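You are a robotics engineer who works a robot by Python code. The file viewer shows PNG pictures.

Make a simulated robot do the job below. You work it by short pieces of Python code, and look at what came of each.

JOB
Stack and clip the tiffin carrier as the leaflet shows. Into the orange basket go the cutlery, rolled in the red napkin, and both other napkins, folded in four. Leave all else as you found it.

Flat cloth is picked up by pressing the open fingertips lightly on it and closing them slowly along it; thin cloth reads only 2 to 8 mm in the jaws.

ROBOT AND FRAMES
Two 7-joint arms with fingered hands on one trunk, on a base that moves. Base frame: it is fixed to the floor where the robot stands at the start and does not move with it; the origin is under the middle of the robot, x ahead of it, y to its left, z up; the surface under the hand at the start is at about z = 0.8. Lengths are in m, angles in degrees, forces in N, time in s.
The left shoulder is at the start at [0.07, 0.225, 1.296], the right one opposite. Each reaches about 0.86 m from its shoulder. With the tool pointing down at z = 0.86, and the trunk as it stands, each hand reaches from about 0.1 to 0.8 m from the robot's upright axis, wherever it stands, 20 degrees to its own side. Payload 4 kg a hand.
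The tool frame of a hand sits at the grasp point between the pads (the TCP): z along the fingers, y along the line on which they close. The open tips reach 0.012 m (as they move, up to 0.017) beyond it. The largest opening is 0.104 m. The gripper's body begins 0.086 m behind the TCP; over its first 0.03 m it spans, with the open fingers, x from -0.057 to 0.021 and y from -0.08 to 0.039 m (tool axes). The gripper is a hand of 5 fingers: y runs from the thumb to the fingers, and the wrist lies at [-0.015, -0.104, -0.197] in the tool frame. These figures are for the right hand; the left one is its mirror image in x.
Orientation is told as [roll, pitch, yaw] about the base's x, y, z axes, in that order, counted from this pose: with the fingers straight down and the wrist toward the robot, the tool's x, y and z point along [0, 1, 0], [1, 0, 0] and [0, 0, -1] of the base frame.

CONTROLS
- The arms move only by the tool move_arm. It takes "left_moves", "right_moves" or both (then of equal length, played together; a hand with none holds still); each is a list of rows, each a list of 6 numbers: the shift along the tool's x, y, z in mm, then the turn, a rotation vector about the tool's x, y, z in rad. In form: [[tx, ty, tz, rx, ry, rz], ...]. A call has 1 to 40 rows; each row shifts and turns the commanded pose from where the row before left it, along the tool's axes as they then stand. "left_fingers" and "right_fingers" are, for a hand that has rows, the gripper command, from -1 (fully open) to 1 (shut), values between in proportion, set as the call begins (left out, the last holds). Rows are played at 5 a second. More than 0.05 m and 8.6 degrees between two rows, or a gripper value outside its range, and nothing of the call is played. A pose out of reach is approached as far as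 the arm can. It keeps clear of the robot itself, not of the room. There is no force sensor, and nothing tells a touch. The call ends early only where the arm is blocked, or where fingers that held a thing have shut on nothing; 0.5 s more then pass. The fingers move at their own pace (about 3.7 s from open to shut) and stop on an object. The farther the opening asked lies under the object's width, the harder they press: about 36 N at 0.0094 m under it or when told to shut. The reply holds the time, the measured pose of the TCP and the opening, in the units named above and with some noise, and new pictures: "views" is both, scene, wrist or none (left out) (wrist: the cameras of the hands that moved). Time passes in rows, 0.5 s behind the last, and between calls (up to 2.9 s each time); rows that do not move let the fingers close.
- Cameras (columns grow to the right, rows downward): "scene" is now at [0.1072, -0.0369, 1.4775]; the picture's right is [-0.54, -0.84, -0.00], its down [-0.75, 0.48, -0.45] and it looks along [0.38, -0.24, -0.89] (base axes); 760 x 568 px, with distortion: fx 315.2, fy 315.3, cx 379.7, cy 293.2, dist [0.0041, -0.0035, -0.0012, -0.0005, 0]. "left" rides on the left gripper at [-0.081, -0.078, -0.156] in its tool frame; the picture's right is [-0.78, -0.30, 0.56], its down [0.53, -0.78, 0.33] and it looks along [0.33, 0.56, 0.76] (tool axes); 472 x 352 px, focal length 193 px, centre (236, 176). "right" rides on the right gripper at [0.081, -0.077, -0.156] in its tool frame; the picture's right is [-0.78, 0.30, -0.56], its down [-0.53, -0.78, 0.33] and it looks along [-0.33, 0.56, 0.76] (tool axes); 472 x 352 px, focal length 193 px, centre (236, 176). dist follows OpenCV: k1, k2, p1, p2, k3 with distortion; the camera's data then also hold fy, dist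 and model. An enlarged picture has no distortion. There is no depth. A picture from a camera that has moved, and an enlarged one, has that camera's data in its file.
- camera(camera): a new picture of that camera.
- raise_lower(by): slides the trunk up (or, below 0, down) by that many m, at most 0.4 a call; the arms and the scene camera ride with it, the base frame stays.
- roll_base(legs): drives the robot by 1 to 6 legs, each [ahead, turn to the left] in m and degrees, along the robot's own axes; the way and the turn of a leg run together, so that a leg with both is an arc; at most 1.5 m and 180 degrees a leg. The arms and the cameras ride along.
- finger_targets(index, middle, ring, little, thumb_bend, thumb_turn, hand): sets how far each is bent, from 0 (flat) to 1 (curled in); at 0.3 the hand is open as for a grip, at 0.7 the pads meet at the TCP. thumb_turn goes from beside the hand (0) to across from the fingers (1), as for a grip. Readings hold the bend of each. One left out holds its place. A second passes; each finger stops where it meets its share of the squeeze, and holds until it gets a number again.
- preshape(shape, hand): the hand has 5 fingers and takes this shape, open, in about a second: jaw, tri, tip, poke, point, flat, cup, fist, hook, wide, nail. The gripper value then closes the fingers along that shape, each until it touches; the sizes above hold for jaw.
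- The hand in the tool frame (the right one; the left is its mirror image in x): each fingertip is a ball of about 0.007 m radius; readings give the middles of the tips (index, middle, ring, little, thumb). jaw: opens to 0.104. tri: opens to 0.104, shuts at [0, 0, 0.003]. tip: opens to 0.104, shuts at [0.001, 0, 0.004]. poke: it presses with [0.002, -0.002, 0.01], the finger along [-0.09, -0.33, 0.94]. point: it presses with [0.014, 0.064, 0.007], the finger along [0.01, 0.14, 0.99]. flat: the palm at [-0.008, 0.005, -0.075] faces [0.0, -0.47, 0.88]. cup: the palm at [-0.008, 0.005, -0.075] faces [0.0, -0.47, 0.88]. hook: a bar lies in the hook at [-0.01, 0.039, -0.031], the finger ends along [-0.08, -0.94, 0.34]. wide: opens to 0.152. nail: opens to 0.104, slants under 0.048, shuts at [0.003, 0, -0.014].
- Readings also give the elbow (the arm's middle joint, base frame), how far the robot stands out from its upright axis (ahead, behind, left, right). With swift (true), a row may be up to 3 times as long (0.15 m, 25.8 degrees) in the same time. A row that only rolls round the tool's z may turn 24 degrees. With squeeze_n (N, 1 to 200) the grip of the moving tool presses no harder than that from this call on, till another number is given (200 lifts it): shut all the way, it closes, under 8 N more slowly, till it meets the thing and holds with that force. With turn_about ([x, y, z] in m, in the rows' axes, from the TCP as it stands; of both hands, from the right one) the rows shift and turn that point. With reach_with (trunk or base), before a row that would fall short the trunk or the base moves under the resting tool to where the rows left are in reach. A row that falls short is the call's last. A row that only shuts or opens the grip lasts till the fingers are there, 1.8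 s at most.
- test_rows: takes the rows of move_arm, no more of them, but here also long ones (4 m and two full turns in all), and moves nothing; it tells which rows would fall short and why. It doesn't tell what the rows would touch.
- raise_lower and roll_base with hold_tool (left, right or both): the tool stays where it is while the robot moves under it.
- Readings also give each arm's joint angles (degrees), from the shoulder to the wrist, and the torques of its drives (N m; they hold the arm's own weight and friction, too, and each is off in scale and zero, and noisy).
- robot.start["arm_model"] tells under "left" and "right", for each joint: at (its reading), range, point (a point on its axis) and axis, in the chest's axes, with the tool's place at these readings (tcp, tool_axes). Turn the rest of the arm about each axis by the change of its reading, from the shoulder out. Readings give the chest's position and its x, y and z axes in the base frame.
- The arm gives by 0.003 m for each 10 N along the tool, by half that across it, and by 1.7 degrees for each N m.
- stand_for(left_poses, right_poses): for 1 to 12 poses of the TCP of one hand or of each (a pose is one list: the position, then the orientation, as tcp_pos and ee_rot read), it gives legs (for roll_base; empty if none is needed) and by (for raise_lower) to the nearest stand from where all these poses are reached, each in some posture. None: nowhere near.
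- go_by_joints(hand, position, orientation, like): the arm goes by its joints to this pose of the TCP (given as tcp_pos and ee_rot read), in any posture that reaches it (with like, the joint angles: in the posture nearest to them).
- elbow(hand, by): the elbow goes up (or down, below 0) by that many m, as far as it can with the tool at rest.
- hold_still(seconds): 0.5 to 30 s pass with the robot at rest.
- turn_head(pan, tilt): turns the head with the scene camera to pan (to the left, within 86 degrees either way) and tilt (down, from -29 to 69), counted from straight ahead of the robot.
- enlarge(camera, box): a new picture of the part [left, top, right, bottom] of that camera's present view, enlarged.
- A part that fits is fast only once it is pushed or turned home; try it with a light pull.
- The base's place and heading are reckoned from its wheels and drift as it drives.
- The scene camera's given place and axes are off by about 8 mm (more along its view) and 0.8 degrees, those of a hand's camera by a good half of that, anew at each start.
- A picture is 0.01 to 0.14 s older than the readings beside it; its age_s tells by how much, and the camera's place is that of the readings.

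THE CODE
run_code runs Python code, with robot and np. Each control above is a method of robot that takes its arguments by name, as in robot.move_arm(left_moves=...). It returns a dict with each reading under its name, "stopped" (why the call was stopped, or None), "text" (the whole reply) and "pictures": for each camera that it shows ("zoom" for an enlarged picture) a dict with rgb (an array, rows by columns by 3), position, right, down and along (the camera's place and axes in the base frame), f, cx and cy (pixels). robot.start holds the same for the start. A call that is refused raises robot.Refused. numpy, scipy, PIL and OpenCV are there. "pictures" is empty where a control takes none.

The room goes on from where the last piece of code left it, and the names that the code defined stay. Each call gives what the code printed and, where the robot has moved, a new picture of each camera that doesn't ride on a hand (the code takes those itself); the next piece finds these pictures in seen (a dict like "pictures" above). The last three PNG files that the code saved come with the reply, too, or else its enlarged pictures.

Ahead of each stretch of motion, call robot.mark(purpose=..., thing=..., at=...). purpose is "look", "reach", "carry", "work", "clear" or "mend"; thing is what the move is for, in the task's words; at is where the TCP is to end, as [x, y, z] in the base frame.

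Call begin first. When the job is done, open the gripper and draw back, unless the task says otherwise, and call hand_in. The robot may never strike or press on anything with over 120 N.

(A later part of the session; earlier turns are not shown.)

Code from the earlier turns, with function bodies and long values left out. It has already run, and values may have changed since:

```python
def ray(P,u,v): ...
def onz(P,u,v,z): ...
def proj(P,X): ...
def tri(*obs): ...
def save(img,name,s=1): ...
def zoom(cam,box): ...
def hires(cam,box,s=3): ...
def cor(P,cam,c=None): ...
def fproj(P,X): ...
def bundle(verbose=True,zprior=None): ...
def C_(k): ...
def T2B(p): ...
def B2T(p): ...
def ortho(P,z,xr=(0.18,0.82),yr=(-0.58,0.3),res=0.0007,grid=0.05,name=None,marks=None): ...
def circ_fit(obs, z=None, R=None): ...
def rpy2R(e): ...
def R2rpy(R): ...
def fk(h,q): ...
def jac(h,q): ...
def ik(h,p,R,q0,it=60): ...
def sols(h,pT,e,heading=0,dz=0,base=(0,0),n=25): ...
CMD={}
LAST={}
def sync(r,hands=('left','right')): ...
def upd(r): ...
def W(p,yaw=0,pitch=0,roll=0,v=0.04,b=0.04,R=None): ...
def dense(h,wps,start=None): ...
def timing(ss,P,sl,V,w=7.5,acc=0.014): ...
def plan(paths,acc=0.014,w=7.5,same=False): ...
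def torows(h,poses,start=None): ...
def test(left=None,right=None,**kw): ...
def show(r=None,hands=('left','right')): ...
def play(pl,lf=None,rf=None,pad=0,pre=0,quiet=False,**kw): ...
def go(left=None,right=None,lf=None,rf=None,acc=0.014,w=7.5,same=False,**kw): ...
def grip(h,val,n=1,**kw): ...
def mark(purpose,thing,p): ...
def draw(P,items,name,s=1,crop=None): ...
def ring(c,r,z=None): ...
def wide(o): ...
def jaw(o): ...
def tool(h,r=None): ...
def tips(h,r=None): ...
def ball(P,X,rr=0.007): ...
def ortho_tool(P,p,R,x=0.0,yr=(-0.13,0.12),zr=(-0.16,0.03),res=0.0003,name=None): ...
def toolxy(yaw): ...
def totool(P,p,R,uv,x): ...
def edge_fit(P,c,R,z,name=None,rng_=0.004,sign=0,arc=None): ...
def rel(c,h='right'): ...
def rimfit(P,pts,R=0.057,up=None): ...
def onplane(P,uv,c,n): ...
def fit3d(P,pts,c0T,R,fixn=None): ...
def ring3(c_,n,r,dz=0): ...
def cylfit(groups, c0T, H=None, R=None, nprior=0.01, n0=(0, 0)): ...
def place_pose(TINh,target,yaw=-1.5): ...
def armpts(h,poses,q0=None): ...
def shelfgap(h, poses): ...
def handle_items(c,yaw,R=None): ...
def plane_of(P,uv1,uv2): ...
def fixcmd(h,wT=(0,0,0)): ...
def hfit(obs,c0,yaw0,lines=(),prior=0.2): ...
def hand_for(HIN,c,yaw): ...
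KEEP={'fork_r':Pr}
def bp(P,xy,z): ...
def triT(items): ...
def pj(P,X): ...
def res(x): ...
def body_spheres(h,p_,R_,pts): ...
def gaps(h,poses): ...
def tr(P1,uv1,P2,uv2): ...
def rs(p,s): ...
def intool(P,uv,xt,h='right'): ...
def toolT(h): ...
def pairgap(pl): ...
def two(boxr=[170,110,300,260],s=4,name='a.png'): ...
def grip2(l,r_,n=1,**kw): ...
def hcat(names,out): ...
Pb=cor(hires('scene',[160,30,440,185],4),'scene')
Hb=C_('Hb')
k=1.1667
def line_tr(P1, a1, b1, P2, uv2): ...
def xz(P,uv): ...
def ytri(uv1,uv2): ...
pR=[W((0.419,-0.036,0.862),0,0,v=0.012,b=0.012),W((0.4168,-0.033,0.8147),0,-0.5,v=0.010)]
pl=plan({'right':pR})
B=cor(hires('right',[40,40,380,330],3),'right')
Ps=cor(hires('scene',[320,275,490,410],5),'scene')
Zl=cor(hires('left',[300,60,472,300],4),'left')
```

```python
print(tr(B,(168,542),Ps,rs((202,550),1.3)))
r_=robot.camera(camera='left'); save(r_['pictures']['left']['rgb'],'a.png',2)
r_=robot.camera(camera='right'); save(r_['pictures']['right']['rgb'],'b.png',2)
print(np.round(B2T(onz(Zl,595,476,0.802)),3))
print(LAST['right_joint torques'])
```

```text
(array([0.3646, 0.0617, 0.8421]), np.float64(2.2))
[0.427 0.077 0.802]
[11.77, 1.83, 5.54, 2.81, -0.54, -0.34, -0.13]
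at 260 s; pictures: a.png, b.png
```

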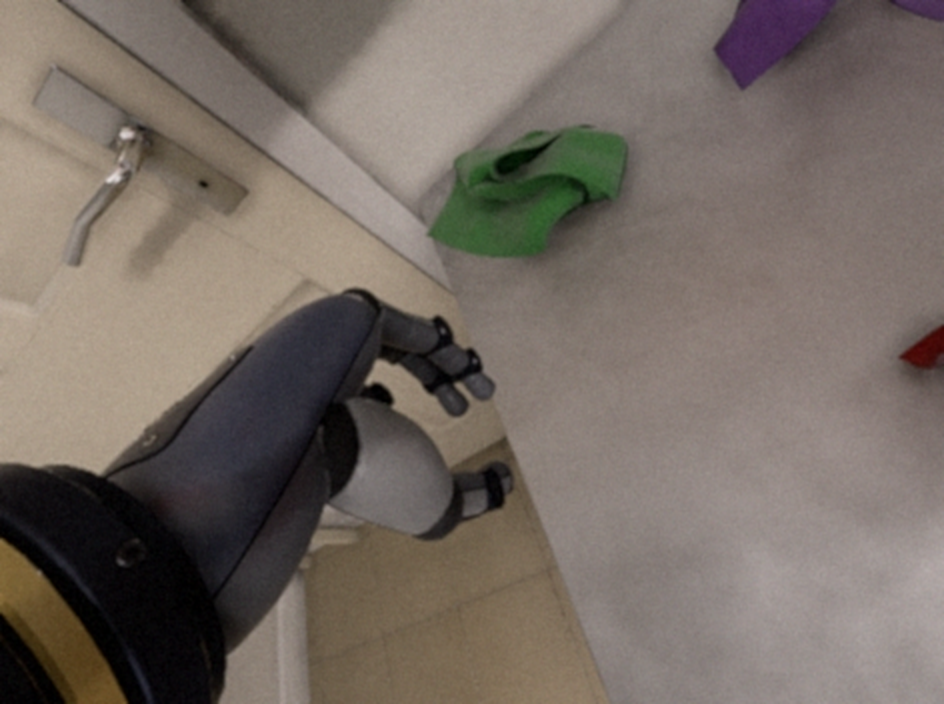

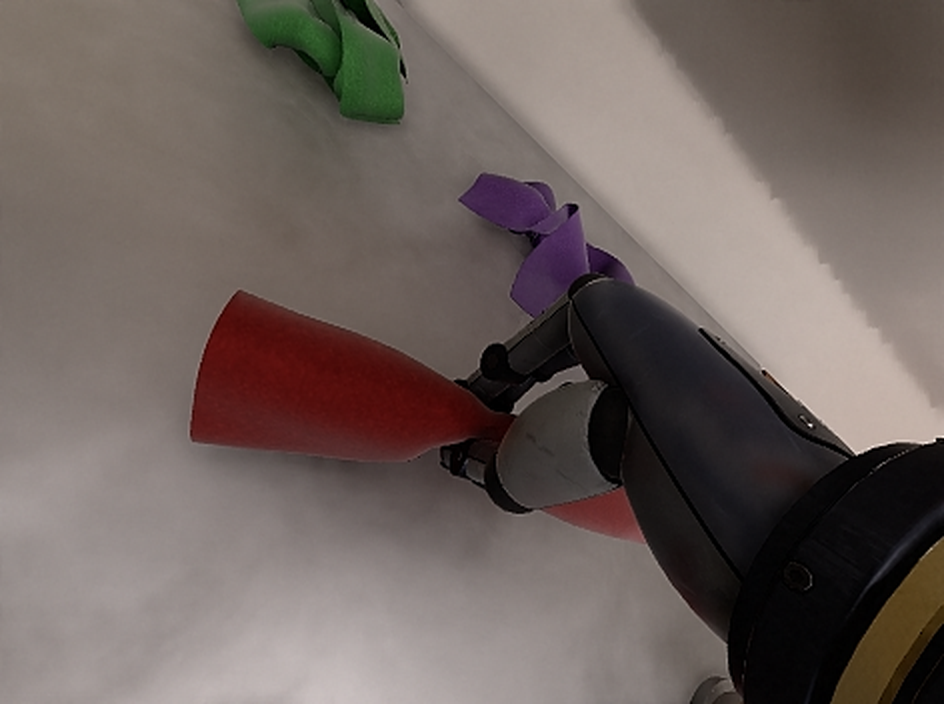

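```python
up=[W((0.425,-0.03,0.95),-8,-3,8,v=0.03,b=0.04),W((0.445,-0.01,1.20),-10,-8,8,v=0.04,b=0.06),W((0.47,0.06,1.345),-10,-10,8,v=0.04,b=0.06),W((0.64,0.108,1.335),-10,-12,8,v=0.035)]
dn=[W((0.665,0.108,1.285),-10,-12,8,v=0.02,b=0.02),W((0.742,0.108,1.225),-10,-12,8,v=0.012)]
pl=plan({'right':up},acc=0.01); print(len(pl['right']),gaps('right',pl['right']))
a=armpts('right',pl['right'])
for i in range(0,len(a),3): print(np.round(B2T(pl['right'][i][0]),3),a[i][0],np.round(a[i][1]),np.round(B2T(a[i][2][3]),2))
t_=test(right=up+dn)
```

```text
21 {'carrier': (0.071, 'forearm'), 'shelf': (0.075, 'knuckle'), 'wall': (0.13, 'knuckle'), 'table': (0.103, 'knuckle')}
[ 0.417 -0.033  0.87 ] True [  57.   41. -107.  124.   11.  -89.  114.] [ 0.39 -0.33  1.16]
[ 0.424 -0.03   0.941] True [  60.   44. -101.  134.   14.  -96.  119.] [ 0.39 -0.35  1.18]
[ 0.433 -0.022  1.053] True [  71.   43.  -89.  142.   31. -109.  117.] [ 0.42 -0.34  1.22]
[ 0.443 -0.011  1.173] True [  92.   39.  -80.  141.   56. -114.  118.] [ 0.44 -0.31  1.32]
[0.46  0.031 1.285] True [ 109.   31.  -76.  126.   71. -115.  113.] [ 0.43 -0.27  1.4 ]
[0.529 0.077 1.342] True [ 113.   24.  -78.  105.   66. -109.   99.] [ 0.43 -0.24  1.43]
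[0.62  0.102 1.336] True [110.  20. -82.  87.  59. -99.  88.] [ 0.44 -0.21  1.42]
31 rows: every row is in reach
right fingertips at the last pose, as now bent (base frame): [[0.75, -0.083, 1.22], [0.745, -0.1, 1.216], [0.717, -0.116, 1.281], [0.71, -0.127, 1.284], [0.734, -0.087, 1.215]]
at 260 s; pictures: scene
```

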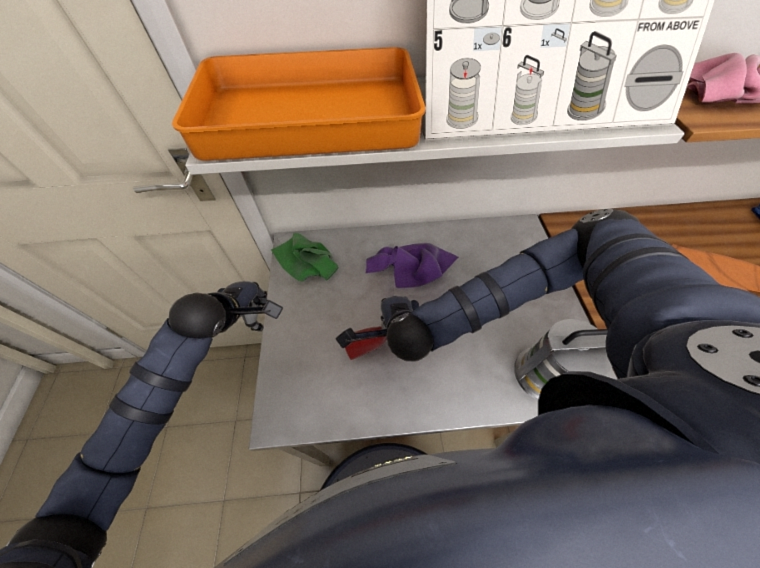

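```python
up=[W((0.43,-0.03,0.94),-8,0,8,v=0.03,b=0.04),W((0.468,0.0,1.08),-10,0,8,v=0.04,b=0.05),W((0.47,0.05,1.24),-10,-2,8,v=0.04,b=0.05),W((0.48,0.085,1.35),-10,-5,8,v=0.04,b=0.05),W((0.645,0.108,1.335),-10,-12,8,v=0.035)]
pl=plan({'right':up},acc=0.01); print(len(pl['right']),gaps('right',pl['right']))
a=armpts('right',pl['right']); print(np.round(np.max([x[1] for x in a],0)),np.round(np.min([x[1] for x in a],0)))
t_=test(right=up)
if 'every row is in reach' in t_['text']:
    r=go(right=up,acc=0.01)
    print(LAST['right_fingertips'])
    B=cor(hires('right',[40,40,380,330],3),'right'); save(B['rgb'],'a.png',1)
    Pb=cor(hires('scene',[160,0,440,185],4),'scene'); save(Pb['rgb'],'b.png',1)
```

```text
21 {'carrier': (0.072, 'forearm'), 'shelf': (0.047, 'knuckle'), 'wall': (0.125, 'knuckle'), 'table': (0.103, 'knuckle')}
[111.  45. -72. 135.  72. -89. 118.] [  57.   18. -107.   82.   11. -115.   84.]
20 rows: every row is in reach
right fingertips at the last pose, as now bent (base frame): [[0.657, -0.057, 1.33], [0.652, -0.074, 1.326], [0.623, -0.091, 1.392], [0.617, -0.101, 1.395], [0.64, -0.061, 1.325]]
right T [0.6482 0.1076 1.332 ] rpy [  8.1 -11.8  -9.9] err mm [ 3.2 -0.4 -3. ] w 0.0 q [116.5, 18.6, -93.6, 81.5, 65.7, -88.5, 87.9] elb [ 0.43 -0.21  1.45]
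t 264.1 chest z 1.305 stopped None
[[0.0103, -0.0008, 0.0028], [-0.0071, 0.0011, 0.0054], [-0.0253, -0.0039, -0.0669], [-0.0373, -0.005, -0.0712], [-0.0011, -0.0148, 0.0035]]
at 264 s; pictures: scene, a.png, b.png
```

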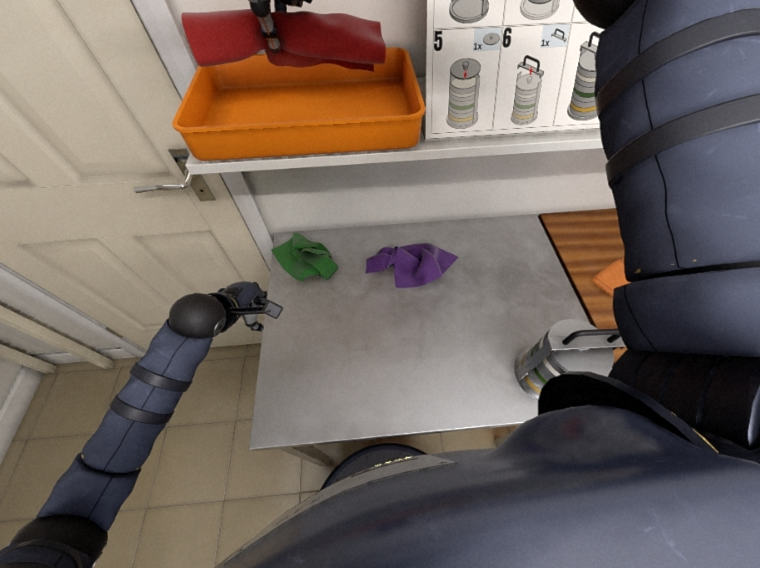

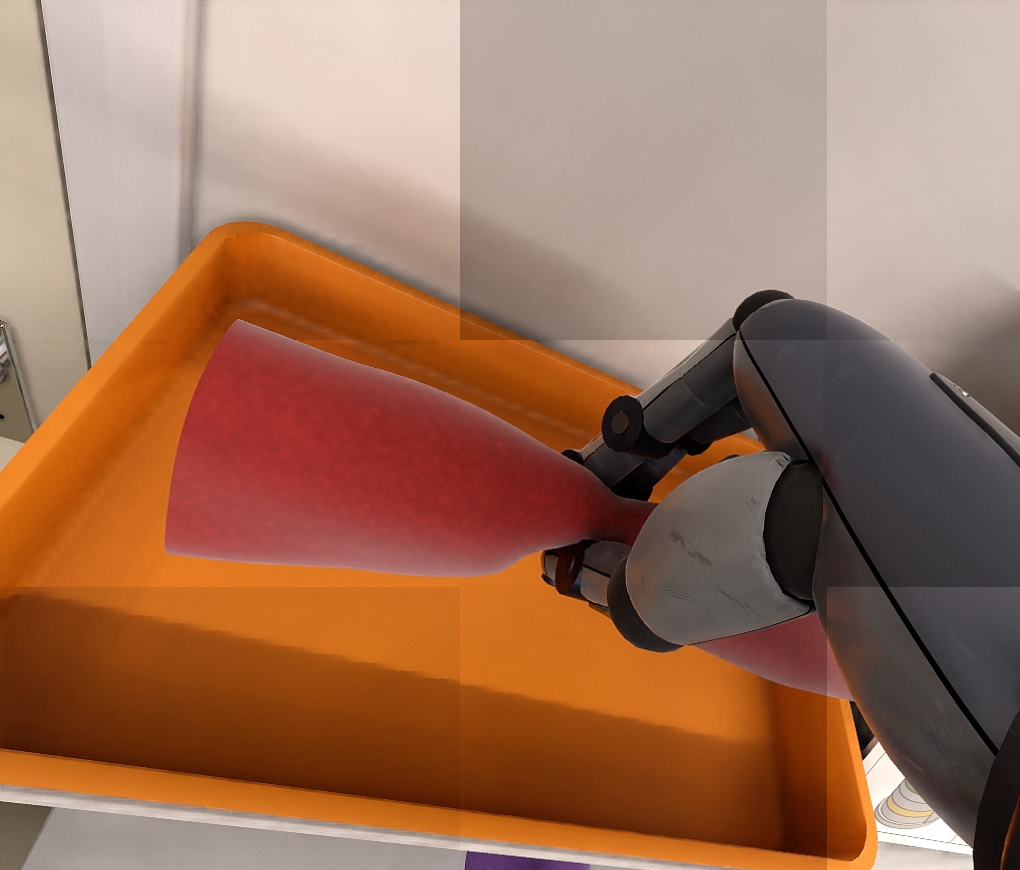

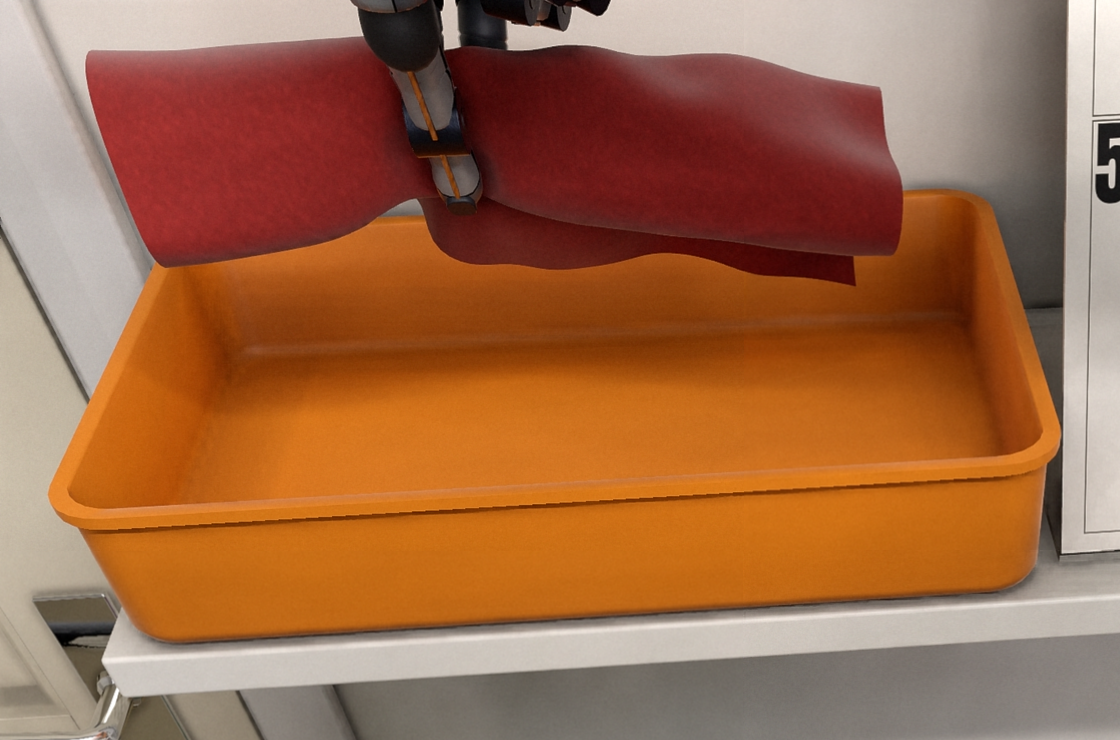

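```python
def onx(P,uv,x):
    c=B2T(P['position']); d=B2T(onz(P,uv[0],uv[1],0.5))-c; return np.round(c+d*(x-c[0])/d[0],3)
print([onx(Pb,uv,0.64).tolist() for uv in [(88,52),(160,266),(880,88),(898,253),(460,185)]], onx(Pb,(855,285),0.665), onx(Pb,(540,268),0.66))
print(tr(B,(166,550),Pb,(160,266)), tr(B,(238,320),Pb,(88,52)))
dn=[W((0.66,0.112,1.268),-10,-12,9,v=0.02,b=0.015),W((0.70,0.112,1.240),-10,-12,9,v=0.012,b=0.02),W((0.741,0.112,1.226),-10,-12,9,v=0.009)]
pl=plan({'right':dn},acc=0.007); print(len(pl['right']),gaps('right',pl['right']))
t_=test(right=dn)
```

```text
[[0.64, 0.215, 1.36], [0.64, 0.221, 1.302], [0.64, -0.033, 1.341], [0.64, -0.039, 1.293], [0.64, 0.111, 1.321]] [ 0.665 -0.025  1.273] [0.66  0.093 1.287]
(array([0.6133, 0.2117, 1.3117]), np.float64(2.6)) (array([0.6503, 0.2174, 1.3572]), np.float64(2.5))
15 {'carrier': (0.338, 'forearm'), 'shelf': (-0.014, 'knuckle'), 'wall': (0.029, 'knuckle'), 'table': (0.457, 'knuckle')}
14 rows: every row is in reach
right fingertips at the last pose, as now bent (base frame): [[0.75, -0.079, 1.221], [0.746, -0.096, 1.217], [0.717, -0.113, 1.282], [0.71, -0.124, 1.285], [0.734, -0.083, 1.216]]
at 264 s; pictures: scene
```

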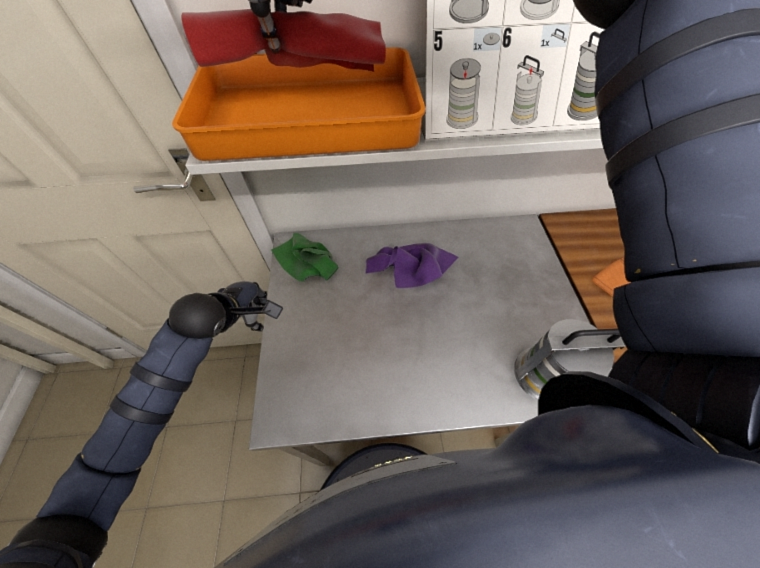

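```python
dn=[W((0.648,0.109,1.278),-10,-12,7,v=0.02,b=0.015),W((0.695,0.109,1.245),-10,-12,6,v=0.012,b=0.02),W((0.74,0.109,1.227),-10,-12,6,v=0.009)]
r=go(right=dn,acc=0.007)
print(np.round([B2T(t) for t in tips('right')],4)[[0,1,4]])
B=cor(hires('right',[40,40,380,330],3),'right'); save(B['rgb'],'a.png',1)
Pb=cor(hires('scene',[160,0,440,185],4),'scene'); save(Pb['rgb'],'b.png',1)
```

```text
right T [0.7425 0.1091 1.2231] rpy [  5.7 -11.8  -9.7] err mm [ 2.5  0.1 -3.9] w 0.0 q [104.1, 14.1, -98.7, 64.7, 57.7, -74.8, 82.2] elb [ 0.45 -0.17  1.38]
t 267.8 chest z 1.305 stopped None
[[0.7439 0.1195 1.2212]
 [0.7437 0.1023 1.2174]
 [0.7288 0.1107 1.2166]]
at 269 s; pictures: scene, a.png, b.png
```

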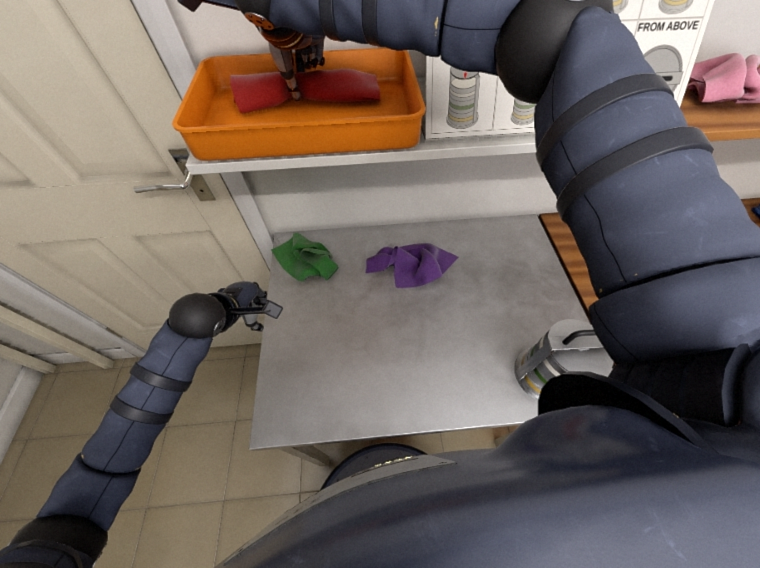

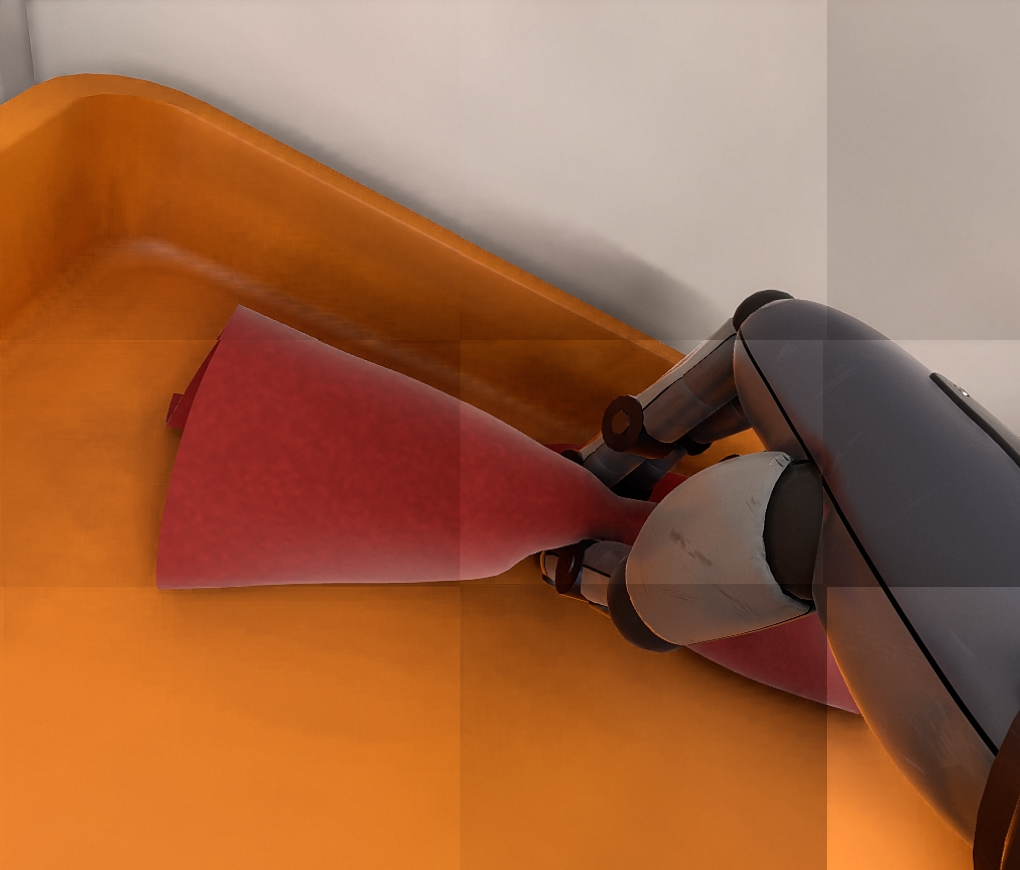

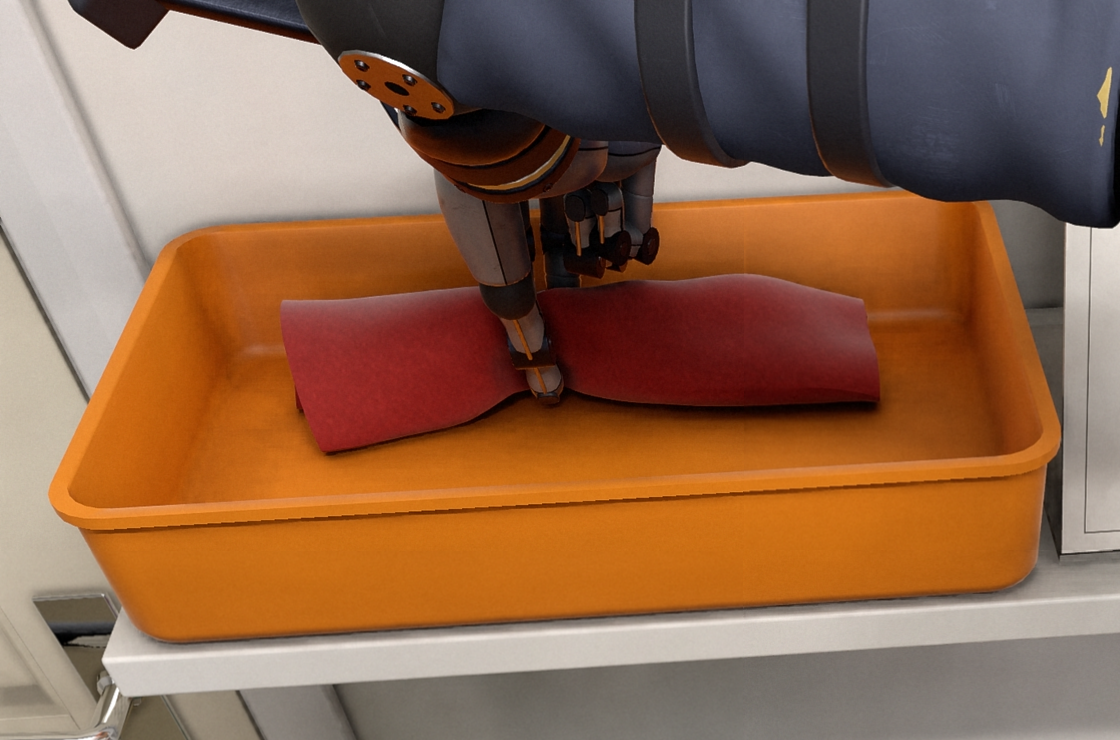

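```python
r=go(right=[W((0.751,0.109,1.2255),-14,-11,4,v=0.004)],acc=0.004)
mark('clear','cutlery roll',(0.70,0.10,1.32))
r=go(right=[W((0.739,0.111,1.227),-12,-8,3,v=0.0016)],rf=jaw(0.046),acc=0.004,pad=1)
print(np.round([B2T(t) for t in tips('right')],4)[[0,1,4]])
B=cor(hires('right',[40,40,380,330],3),'right'); save(B['rgb'],'a.png',1)
Pb=cor(hires('scene',[160,0,440,185],4),'scene'); save(Pb['rgb'],'b.png',1)
```

```text
right T [0.7542 0.109  1.2224] rpy [  4.  -10.8 -14. ] err mm [ 3.2 -0.  -3.1] w 0.0 q [103.5, 9.4, -98.8, 55.9, 58.7, -77.3, 80.7] elb [ 0.44 -0.15  1.38]
t 269.8 chest z 1.305 stopped None
right T [0.7418 0.1108 1.2239] rpy [  3.1  -7.9 -12.3] err mm [ 2.8 -0.2 -3.1] w 0.0467 q [104.6, 9.7, -99.1, 56.7, 62.7, -78.0, 78.3] elb [ 0.44 -0.15  1.38]
t 272.0 chest z 1.3046 stopped None
[[0.7745 0.1134 1.2247]
 [0.7706 0.0959 1.223 ]
 [0.7123 0.1174 1.2166]]
at 272 s; pictures: scene, a.png, b.png
```

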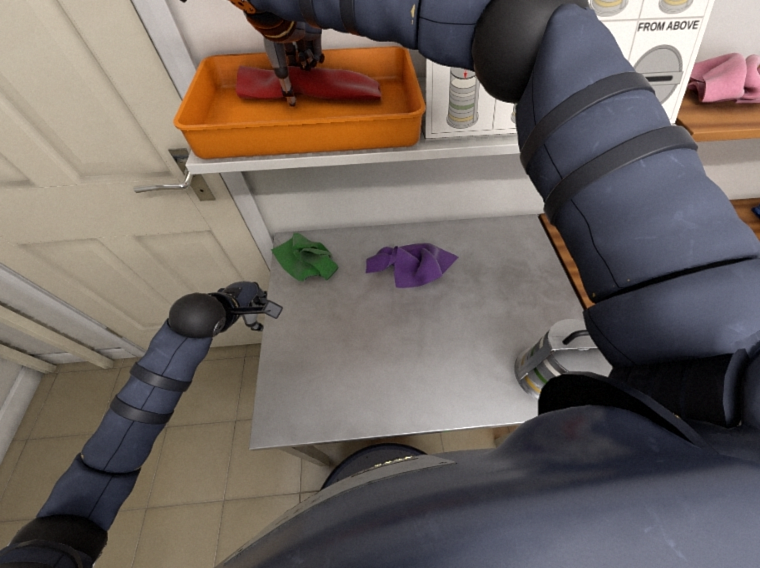

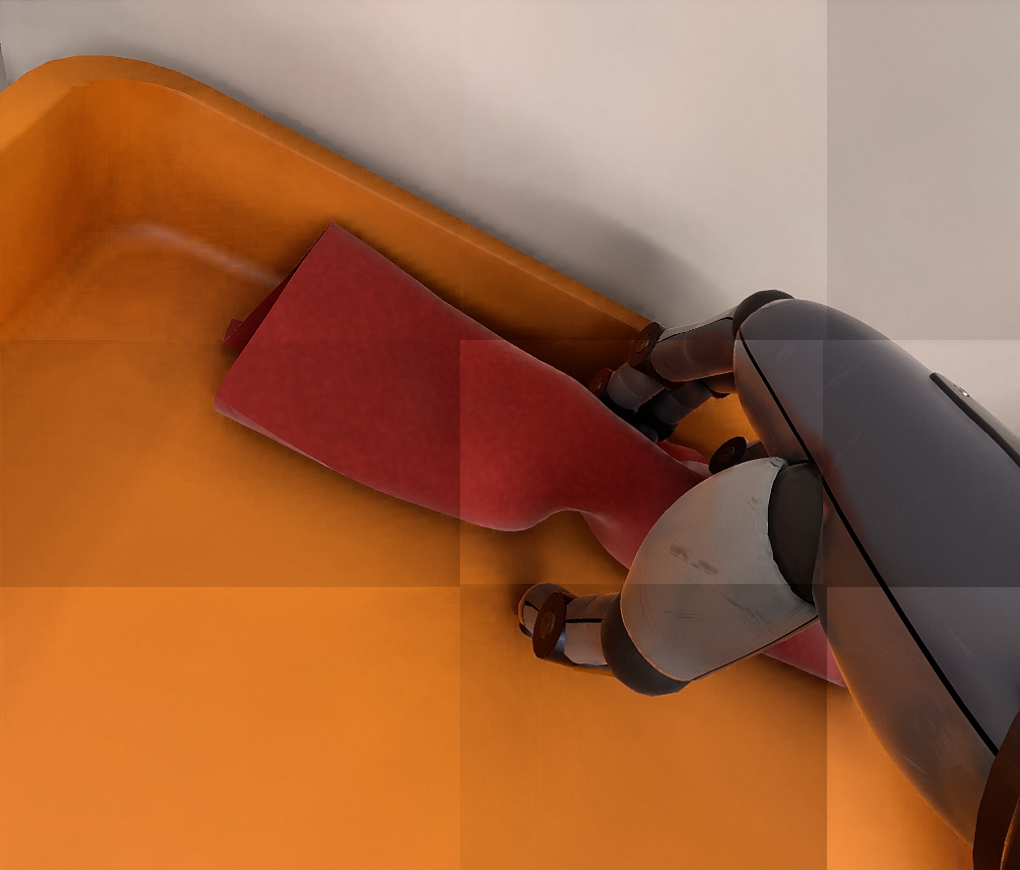

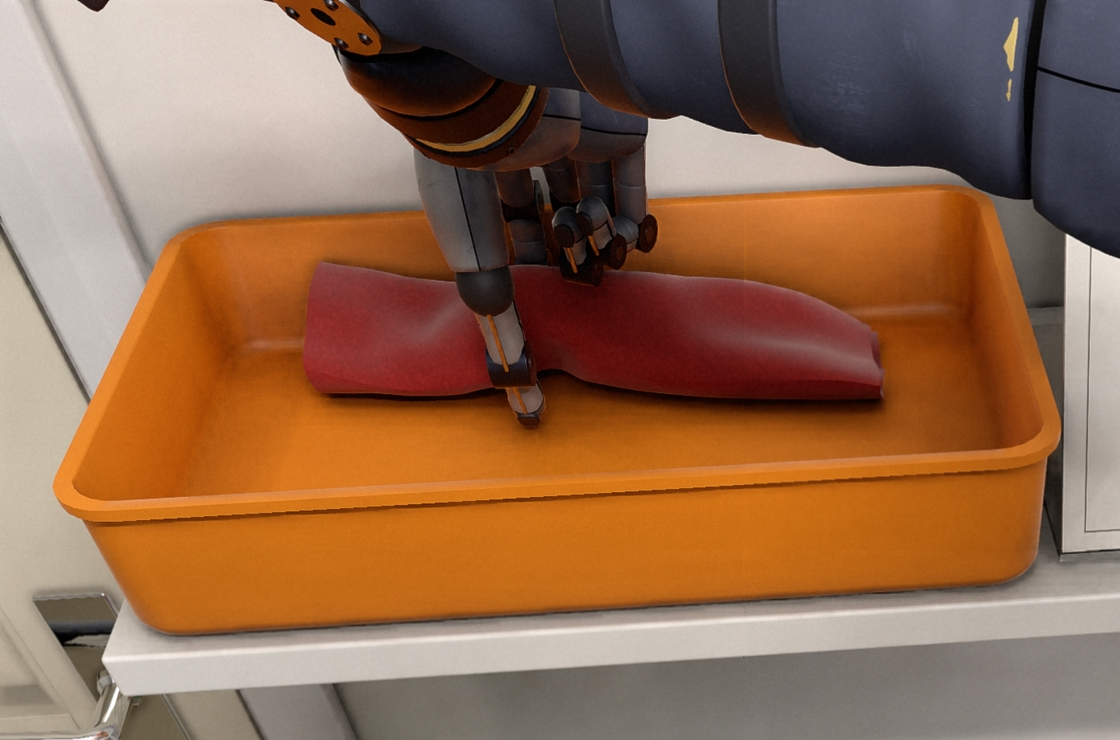

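```python
p=[W((0.745,0.111,1.240),-11,-20,3,v=0.004,b=0.005),W((0.744,0.111,1.285),-10,-23,2,v=0.009,b=0.015),W((0.70,0.10,1.315),-8,-15,2,v=0.025)]
t_=test(right=p)
if 'every row is in reach' in t_['text']:
    r=go(right=p,acc=0.005,w=5)
    B=cor(hires('right',[40,40,380,330],3),'right'); save(B['rgb'],'a.png',1)
    Pb=cor(hires('scene',[160,0,440,185],4),'scene'); save(Pb['rgb'],'b.png',1)
```

```text
12 rows: every row is in reach
right fingertips at the last pose, as now bent (base frame): [[0.735, -0.093, 1.316], [0.729, -0.11, 1.316], [0.674, -0.106, 1.363], [0.668, -0.115, 1.369], [0.677, -0.078, 1.301]]
right T [0.7032 0.1001 1.3122] rpy [  2.  -15.1  -7.9] err mm [ 3.2  0.1 -2.8] w 0.0467 q [113.4, 15.3, -97.1, 71.2, 60.9, -83.9, 79.2] elb [ 0.43 -0.19  1.43]
t 275.4 chest z 1.3059 stopped None
at 275 s; pictures: scene, a.png, b.png
```

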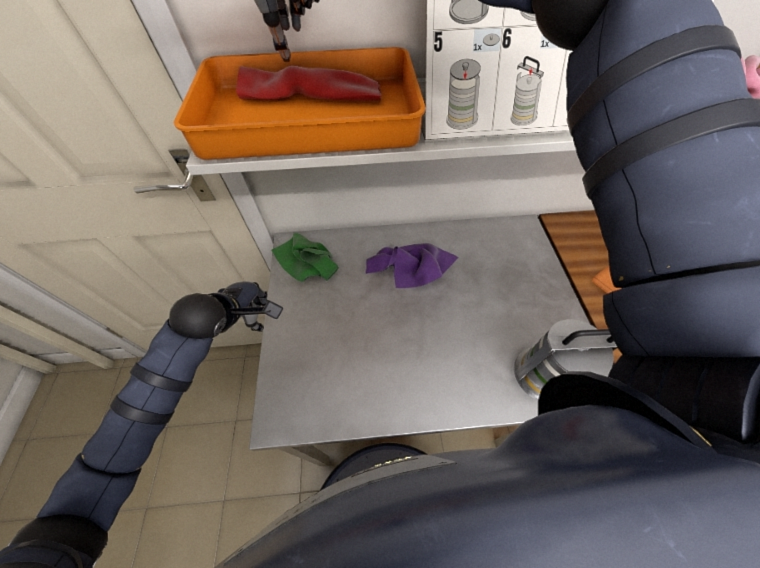

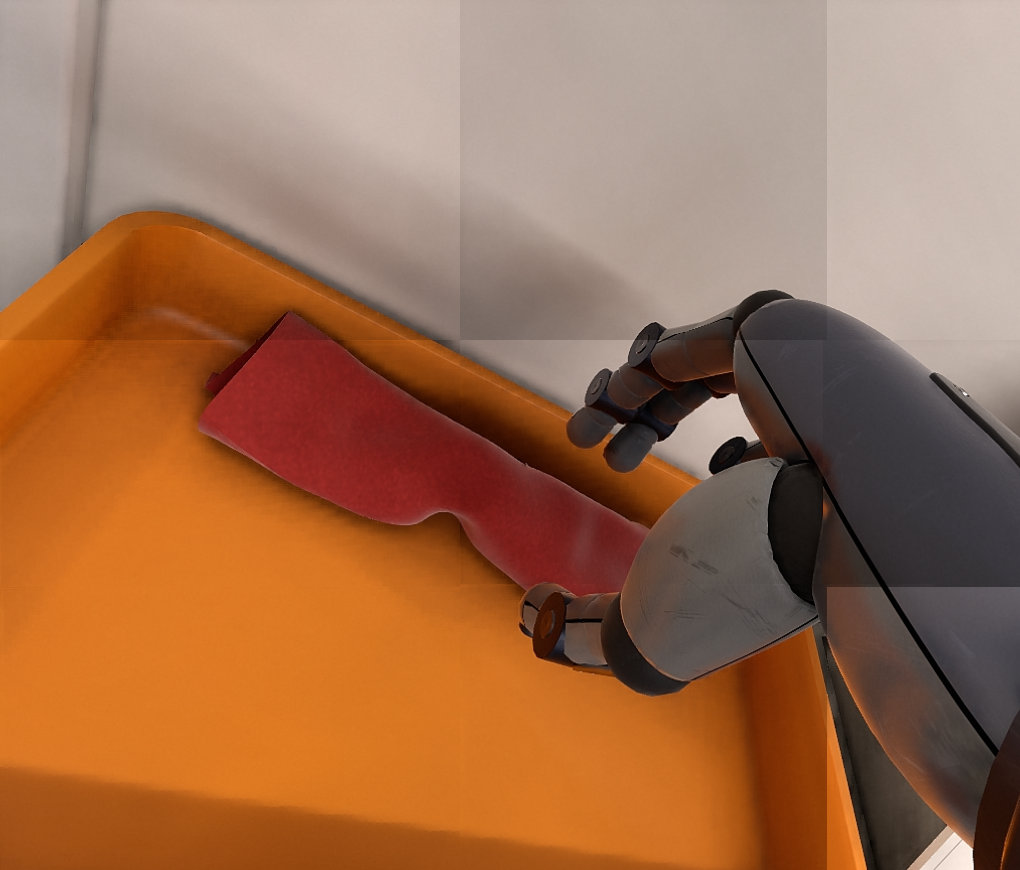

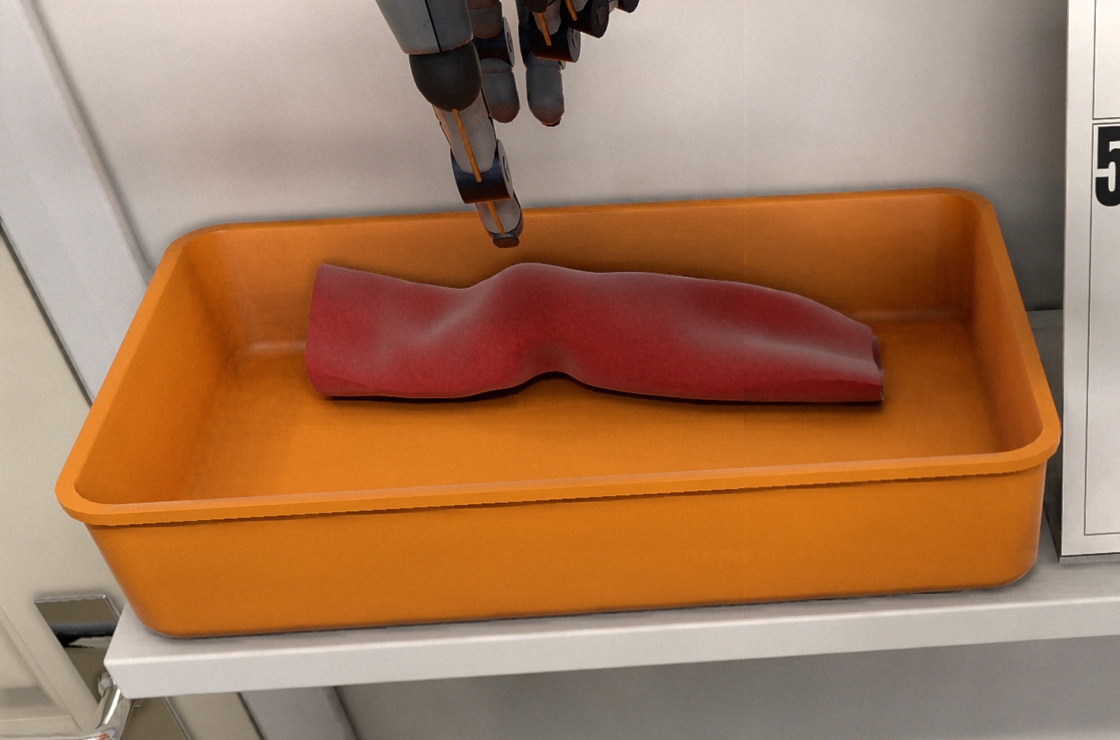

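```python
Zp=cor(zoom('scene',[358,228,466,300]),'scene'); Zg=cor(zoom('scene',[262,222,352,290]),'scene')
KEEP['Zp']=Zp; KEEP['Zg']=Zg
save(Zp['rgb'],'a.png',1.5); save(Zg['rgb'],'b.png',1.5)
Zgl=cor(zoom('left',[205,45,325,140]),'left'); KEEP['Zgl']=Zgl; save(Zgl['rgb'],'c.png',2.2)
```

```text
at 275 s; pictures: a.png, b.png, c.png
```

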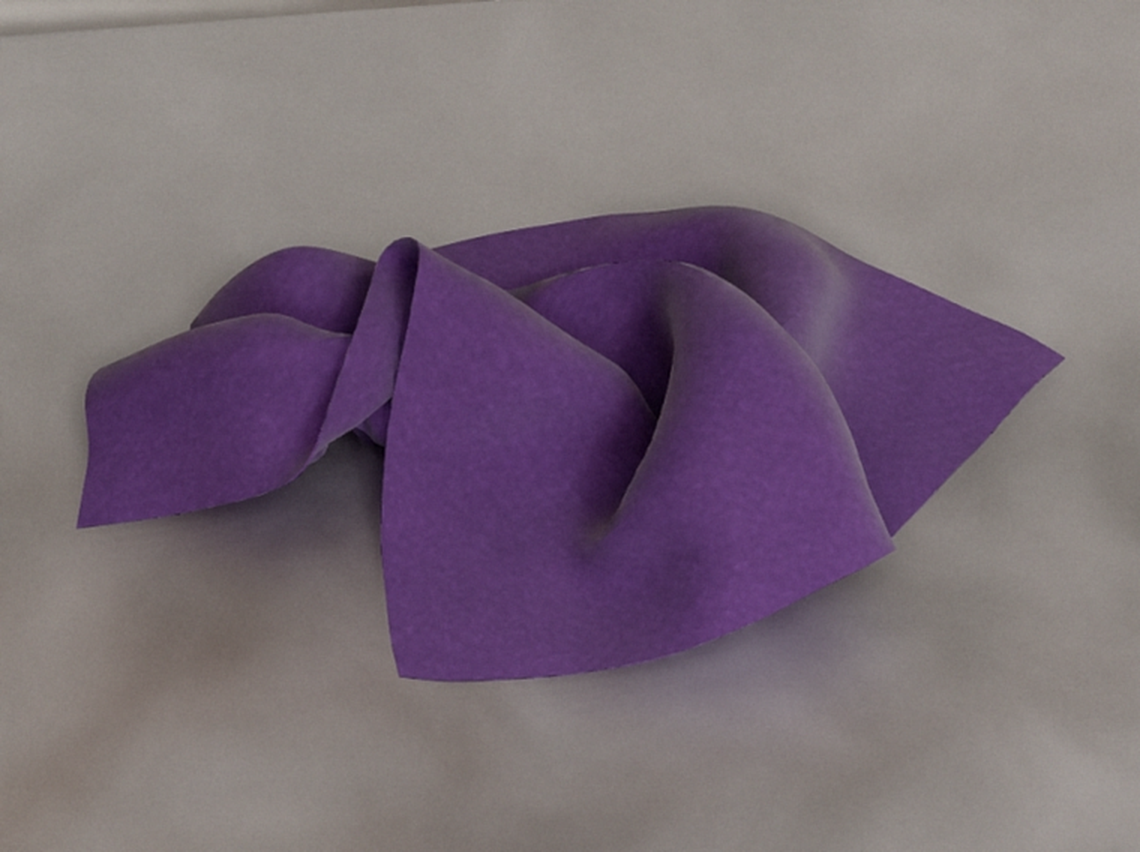

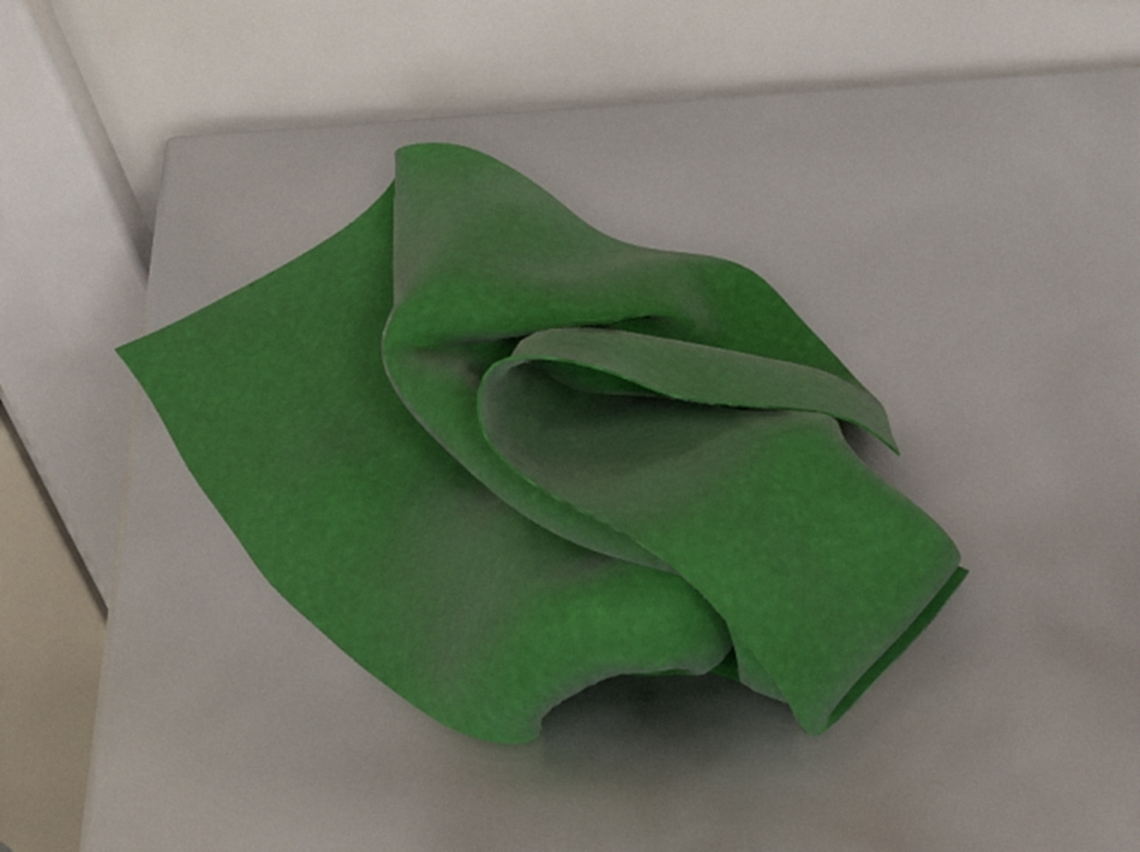

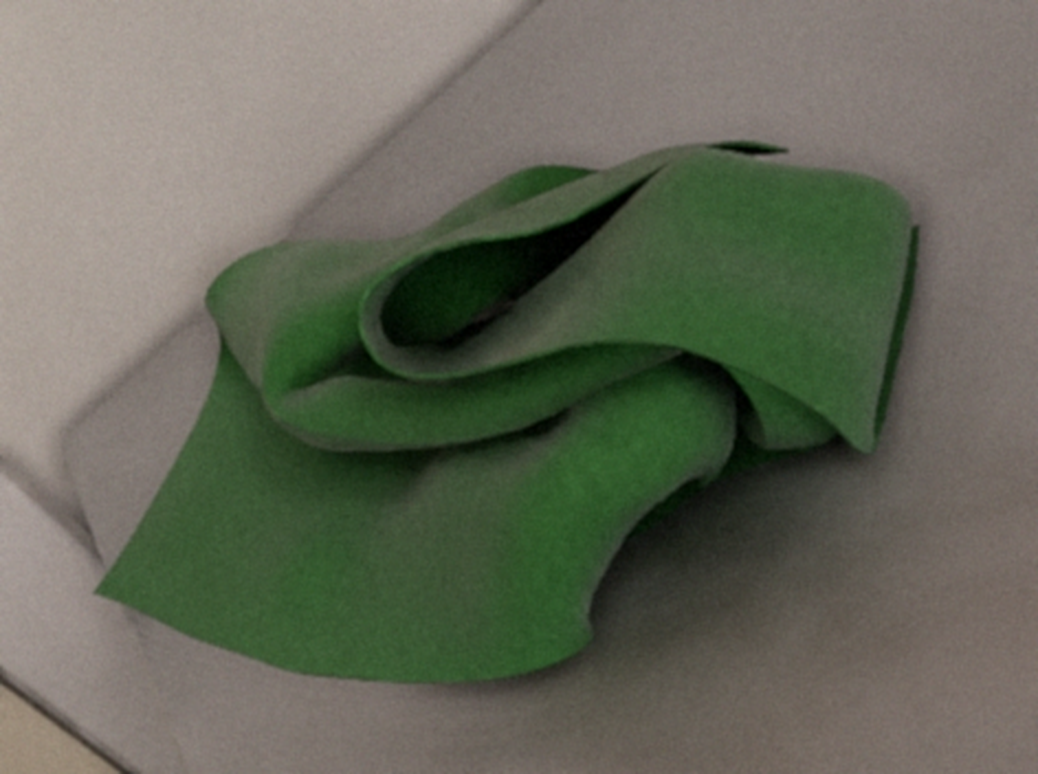

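```python
for nm,uv in (('A',(1065,358)),('C',(399,677)),('Anear',(893,535)),('Afar',(860,265)),('Cedge',(600,675)),('Cleft',(382,520))):
    print(nm,np.round(B2T(onz(Zp,uv[0]/1.5,uv[1]/1.5,0.801)),4))
pR=[W((0.52,0.04,1.325),0,-8,0,v=0.045,b=0.05),W((0.475,-0.04,1.24),15,0,0,v=0.045,b=0.05),W((0.485,-0.16,1.03),35,0,0,v=0.045,b=0.06),W((0.58,-0.235,0.93),45,0,0,v=0.04,b=0.04),W((0.652,-0.227,0.893),45,0,0,v=0.03)]
pL=[W((0.50,0.10,0.90),-8,0,0,v=0.018,b=0.05),W((0.585,-0.078,0.893),-15,0,0,v=0.016)]
pl=plan({'left':pL,'right':pR}); print(len(pl['left']),pairgap(pl),gaps('right',pl['right']),gaps('left',pl['left']))
t_=test(left=pL,right=pR)
```

```text
A [ 0.6551 -0.2525  0.801 ]
C [ 0.5703 -0.063   0.801 ]
Anear [ 0.6019 -0.1954  0.801 ]
Afar [ 0.6923 -0.2039  0.801 ]
Cedge [ 0.5661 -0.1136  0.801 ]
Cleft [ 0.6192 -0.0641  0.801 ]
22 (np.float64(0.053), 'cam', 'cam', 21) {'carrier': (0.149, 'forearm'), 'shelf': (0.016, 'forearm'), 'wall': (0.078, 'knuckle'), 'table': (0.126, 'knuckle')} {'carrier': (0.212, 'cam'), 'shelf': (0.078, 'forearm'), 'wall': (0.167, 'knuckle'), 'table': (0.126, 'knuckle')}
22 rows: every row is in reach
left fingertips at the last pose, as now bent (base frame): [[0.559, -0.249, 0.887], [0.568, -0.233, 0.887], [0.552, -0.205, 0.947], [0.557, -0.194, 0.953], [0.525, -0.218, 0.888]]
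right fingertips at the last pose, as now bent (base frame): [[0.592, -0.369, 0.886], [0.602, -0.384, 0.886], [0.577, -0.417, 0.946], [0.582, -0.427, 0.952], [0.544, -0.407, 0.887]]
at 275 s; pictures: scene
```

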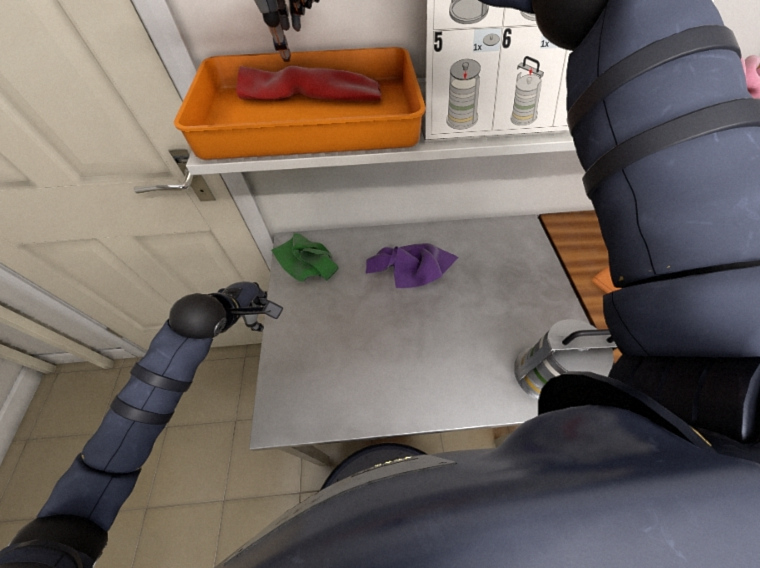

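```python
mark('reach','purple napkin',(0.657,-0.222,0.812))
pR=[W((0.52,0.04,1.325),0,-8,0,v=0.045,b=0.05),W((0.475,-0.04,1.24),15,0,0,v=0.045,b=0.05),W((0.485,-0.16,1.03),35,0,0,v=0.045,b=0.06),W((0.56,-0.235,0.925),45,0,0,v=0.04,b=0.04),W((0.625,-0.252,0.893),45,0,0,v=0.03)]
pL=[W((0.50,0.10,0.90),-8,0,0,v=0.018,b=0.05),W((0.565,-0.06,0.895),-15,0,0,v=0.016)]
pl=plan({'left':pL,'right':pR}); print(len(pl['left']),pairgap(pl),gaps('right',pl['right']))
r=go(left=pL,right=pR,lf=jaw(0.048),rf=jaw(0.052),squeeze_n=15)
def lift(by):
    z0=LAST['chest position'][2]
    r=upd(robot.raise_lower(by=by)); dz=LAST['chest position'][2]-z0
    dz=by if abs(dz-by)<0.003 else dz
    for h in CMD: CMD[h]=(CMD[h][0]+np.array([0,0,dz]),CMD[h][1])
    show(); return r
lift(-0.05)
A,B=two([90,50,340,290],3)
for h in ('left','right'): print(h,np.round([B2T(t) for t in tips(h)],4)[[0,1,4]])
```

```text
21 (np.float64(0.09), 'cam', 'cam', 20) {'carrier': (0.136, 'cam'), 'shelf': (0.024, 'knuckle'), 'wall': (0.078, 'knuckle'), 'table': (0.126, 'knuckle')}
left T [ 0.5662 -0.0604  0.8933] rpy [  0.    0.5 -14.8] err mm [ 1.2 -0.4 -1.7] w 0.045 q [52.8, -11.2, -78.1, 61.7, 23.4, -60.9, 46.8] elb [0.28 0.22 1.12]
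right T [ 0.6267 -0.2531  0.8908] rpy [ 0.2  0.3 44.8] err mm [ 1.7 -1.1 -2.2] w 0.052 q [76.0, 68.1, -111.2, 82.6, 112.1, -21.2, -32.8] elb [ 0.34 -0.45  1.26]
t 280.1 chest z 1.3056 stopped None
left T [ 0.566  -0.0603  0.8442] rpy [ -0.1   0.5 -14.8] err mm [ 1.  -0.3 -0.8] w 0.045 q [52.8, -11.1, -78.0, 62.0, 23.4, -61.0, 46.8] elb [0.28 0.22 1.07]
right T [ 0.6269 -0.253   0.8413] rpy [ 0.2  0.3 44.8] err mm [ 1.9 -1.  -1.7] w 0.052 q [75.5, 68.1, -110.4, 82.6, 111.6, -21.4, -32.5] elb [ 0.34 -0.45  1.21]
t 281.3 chest z 1.2559 stopped None
left [[ 0.5931 -0.0766  0.8398]
 [ 0.5981 -0.0599  0.8397]
 [ 0.5351 -0.0521  0.8403]]
right [[ 0.6437 -0.223   0.8379]
 [ 0.6567 -0.2359  0.8372]
 [ 0.6024 -0.277   0.8384]]
at 281 s; pictures: scene, a.png
```

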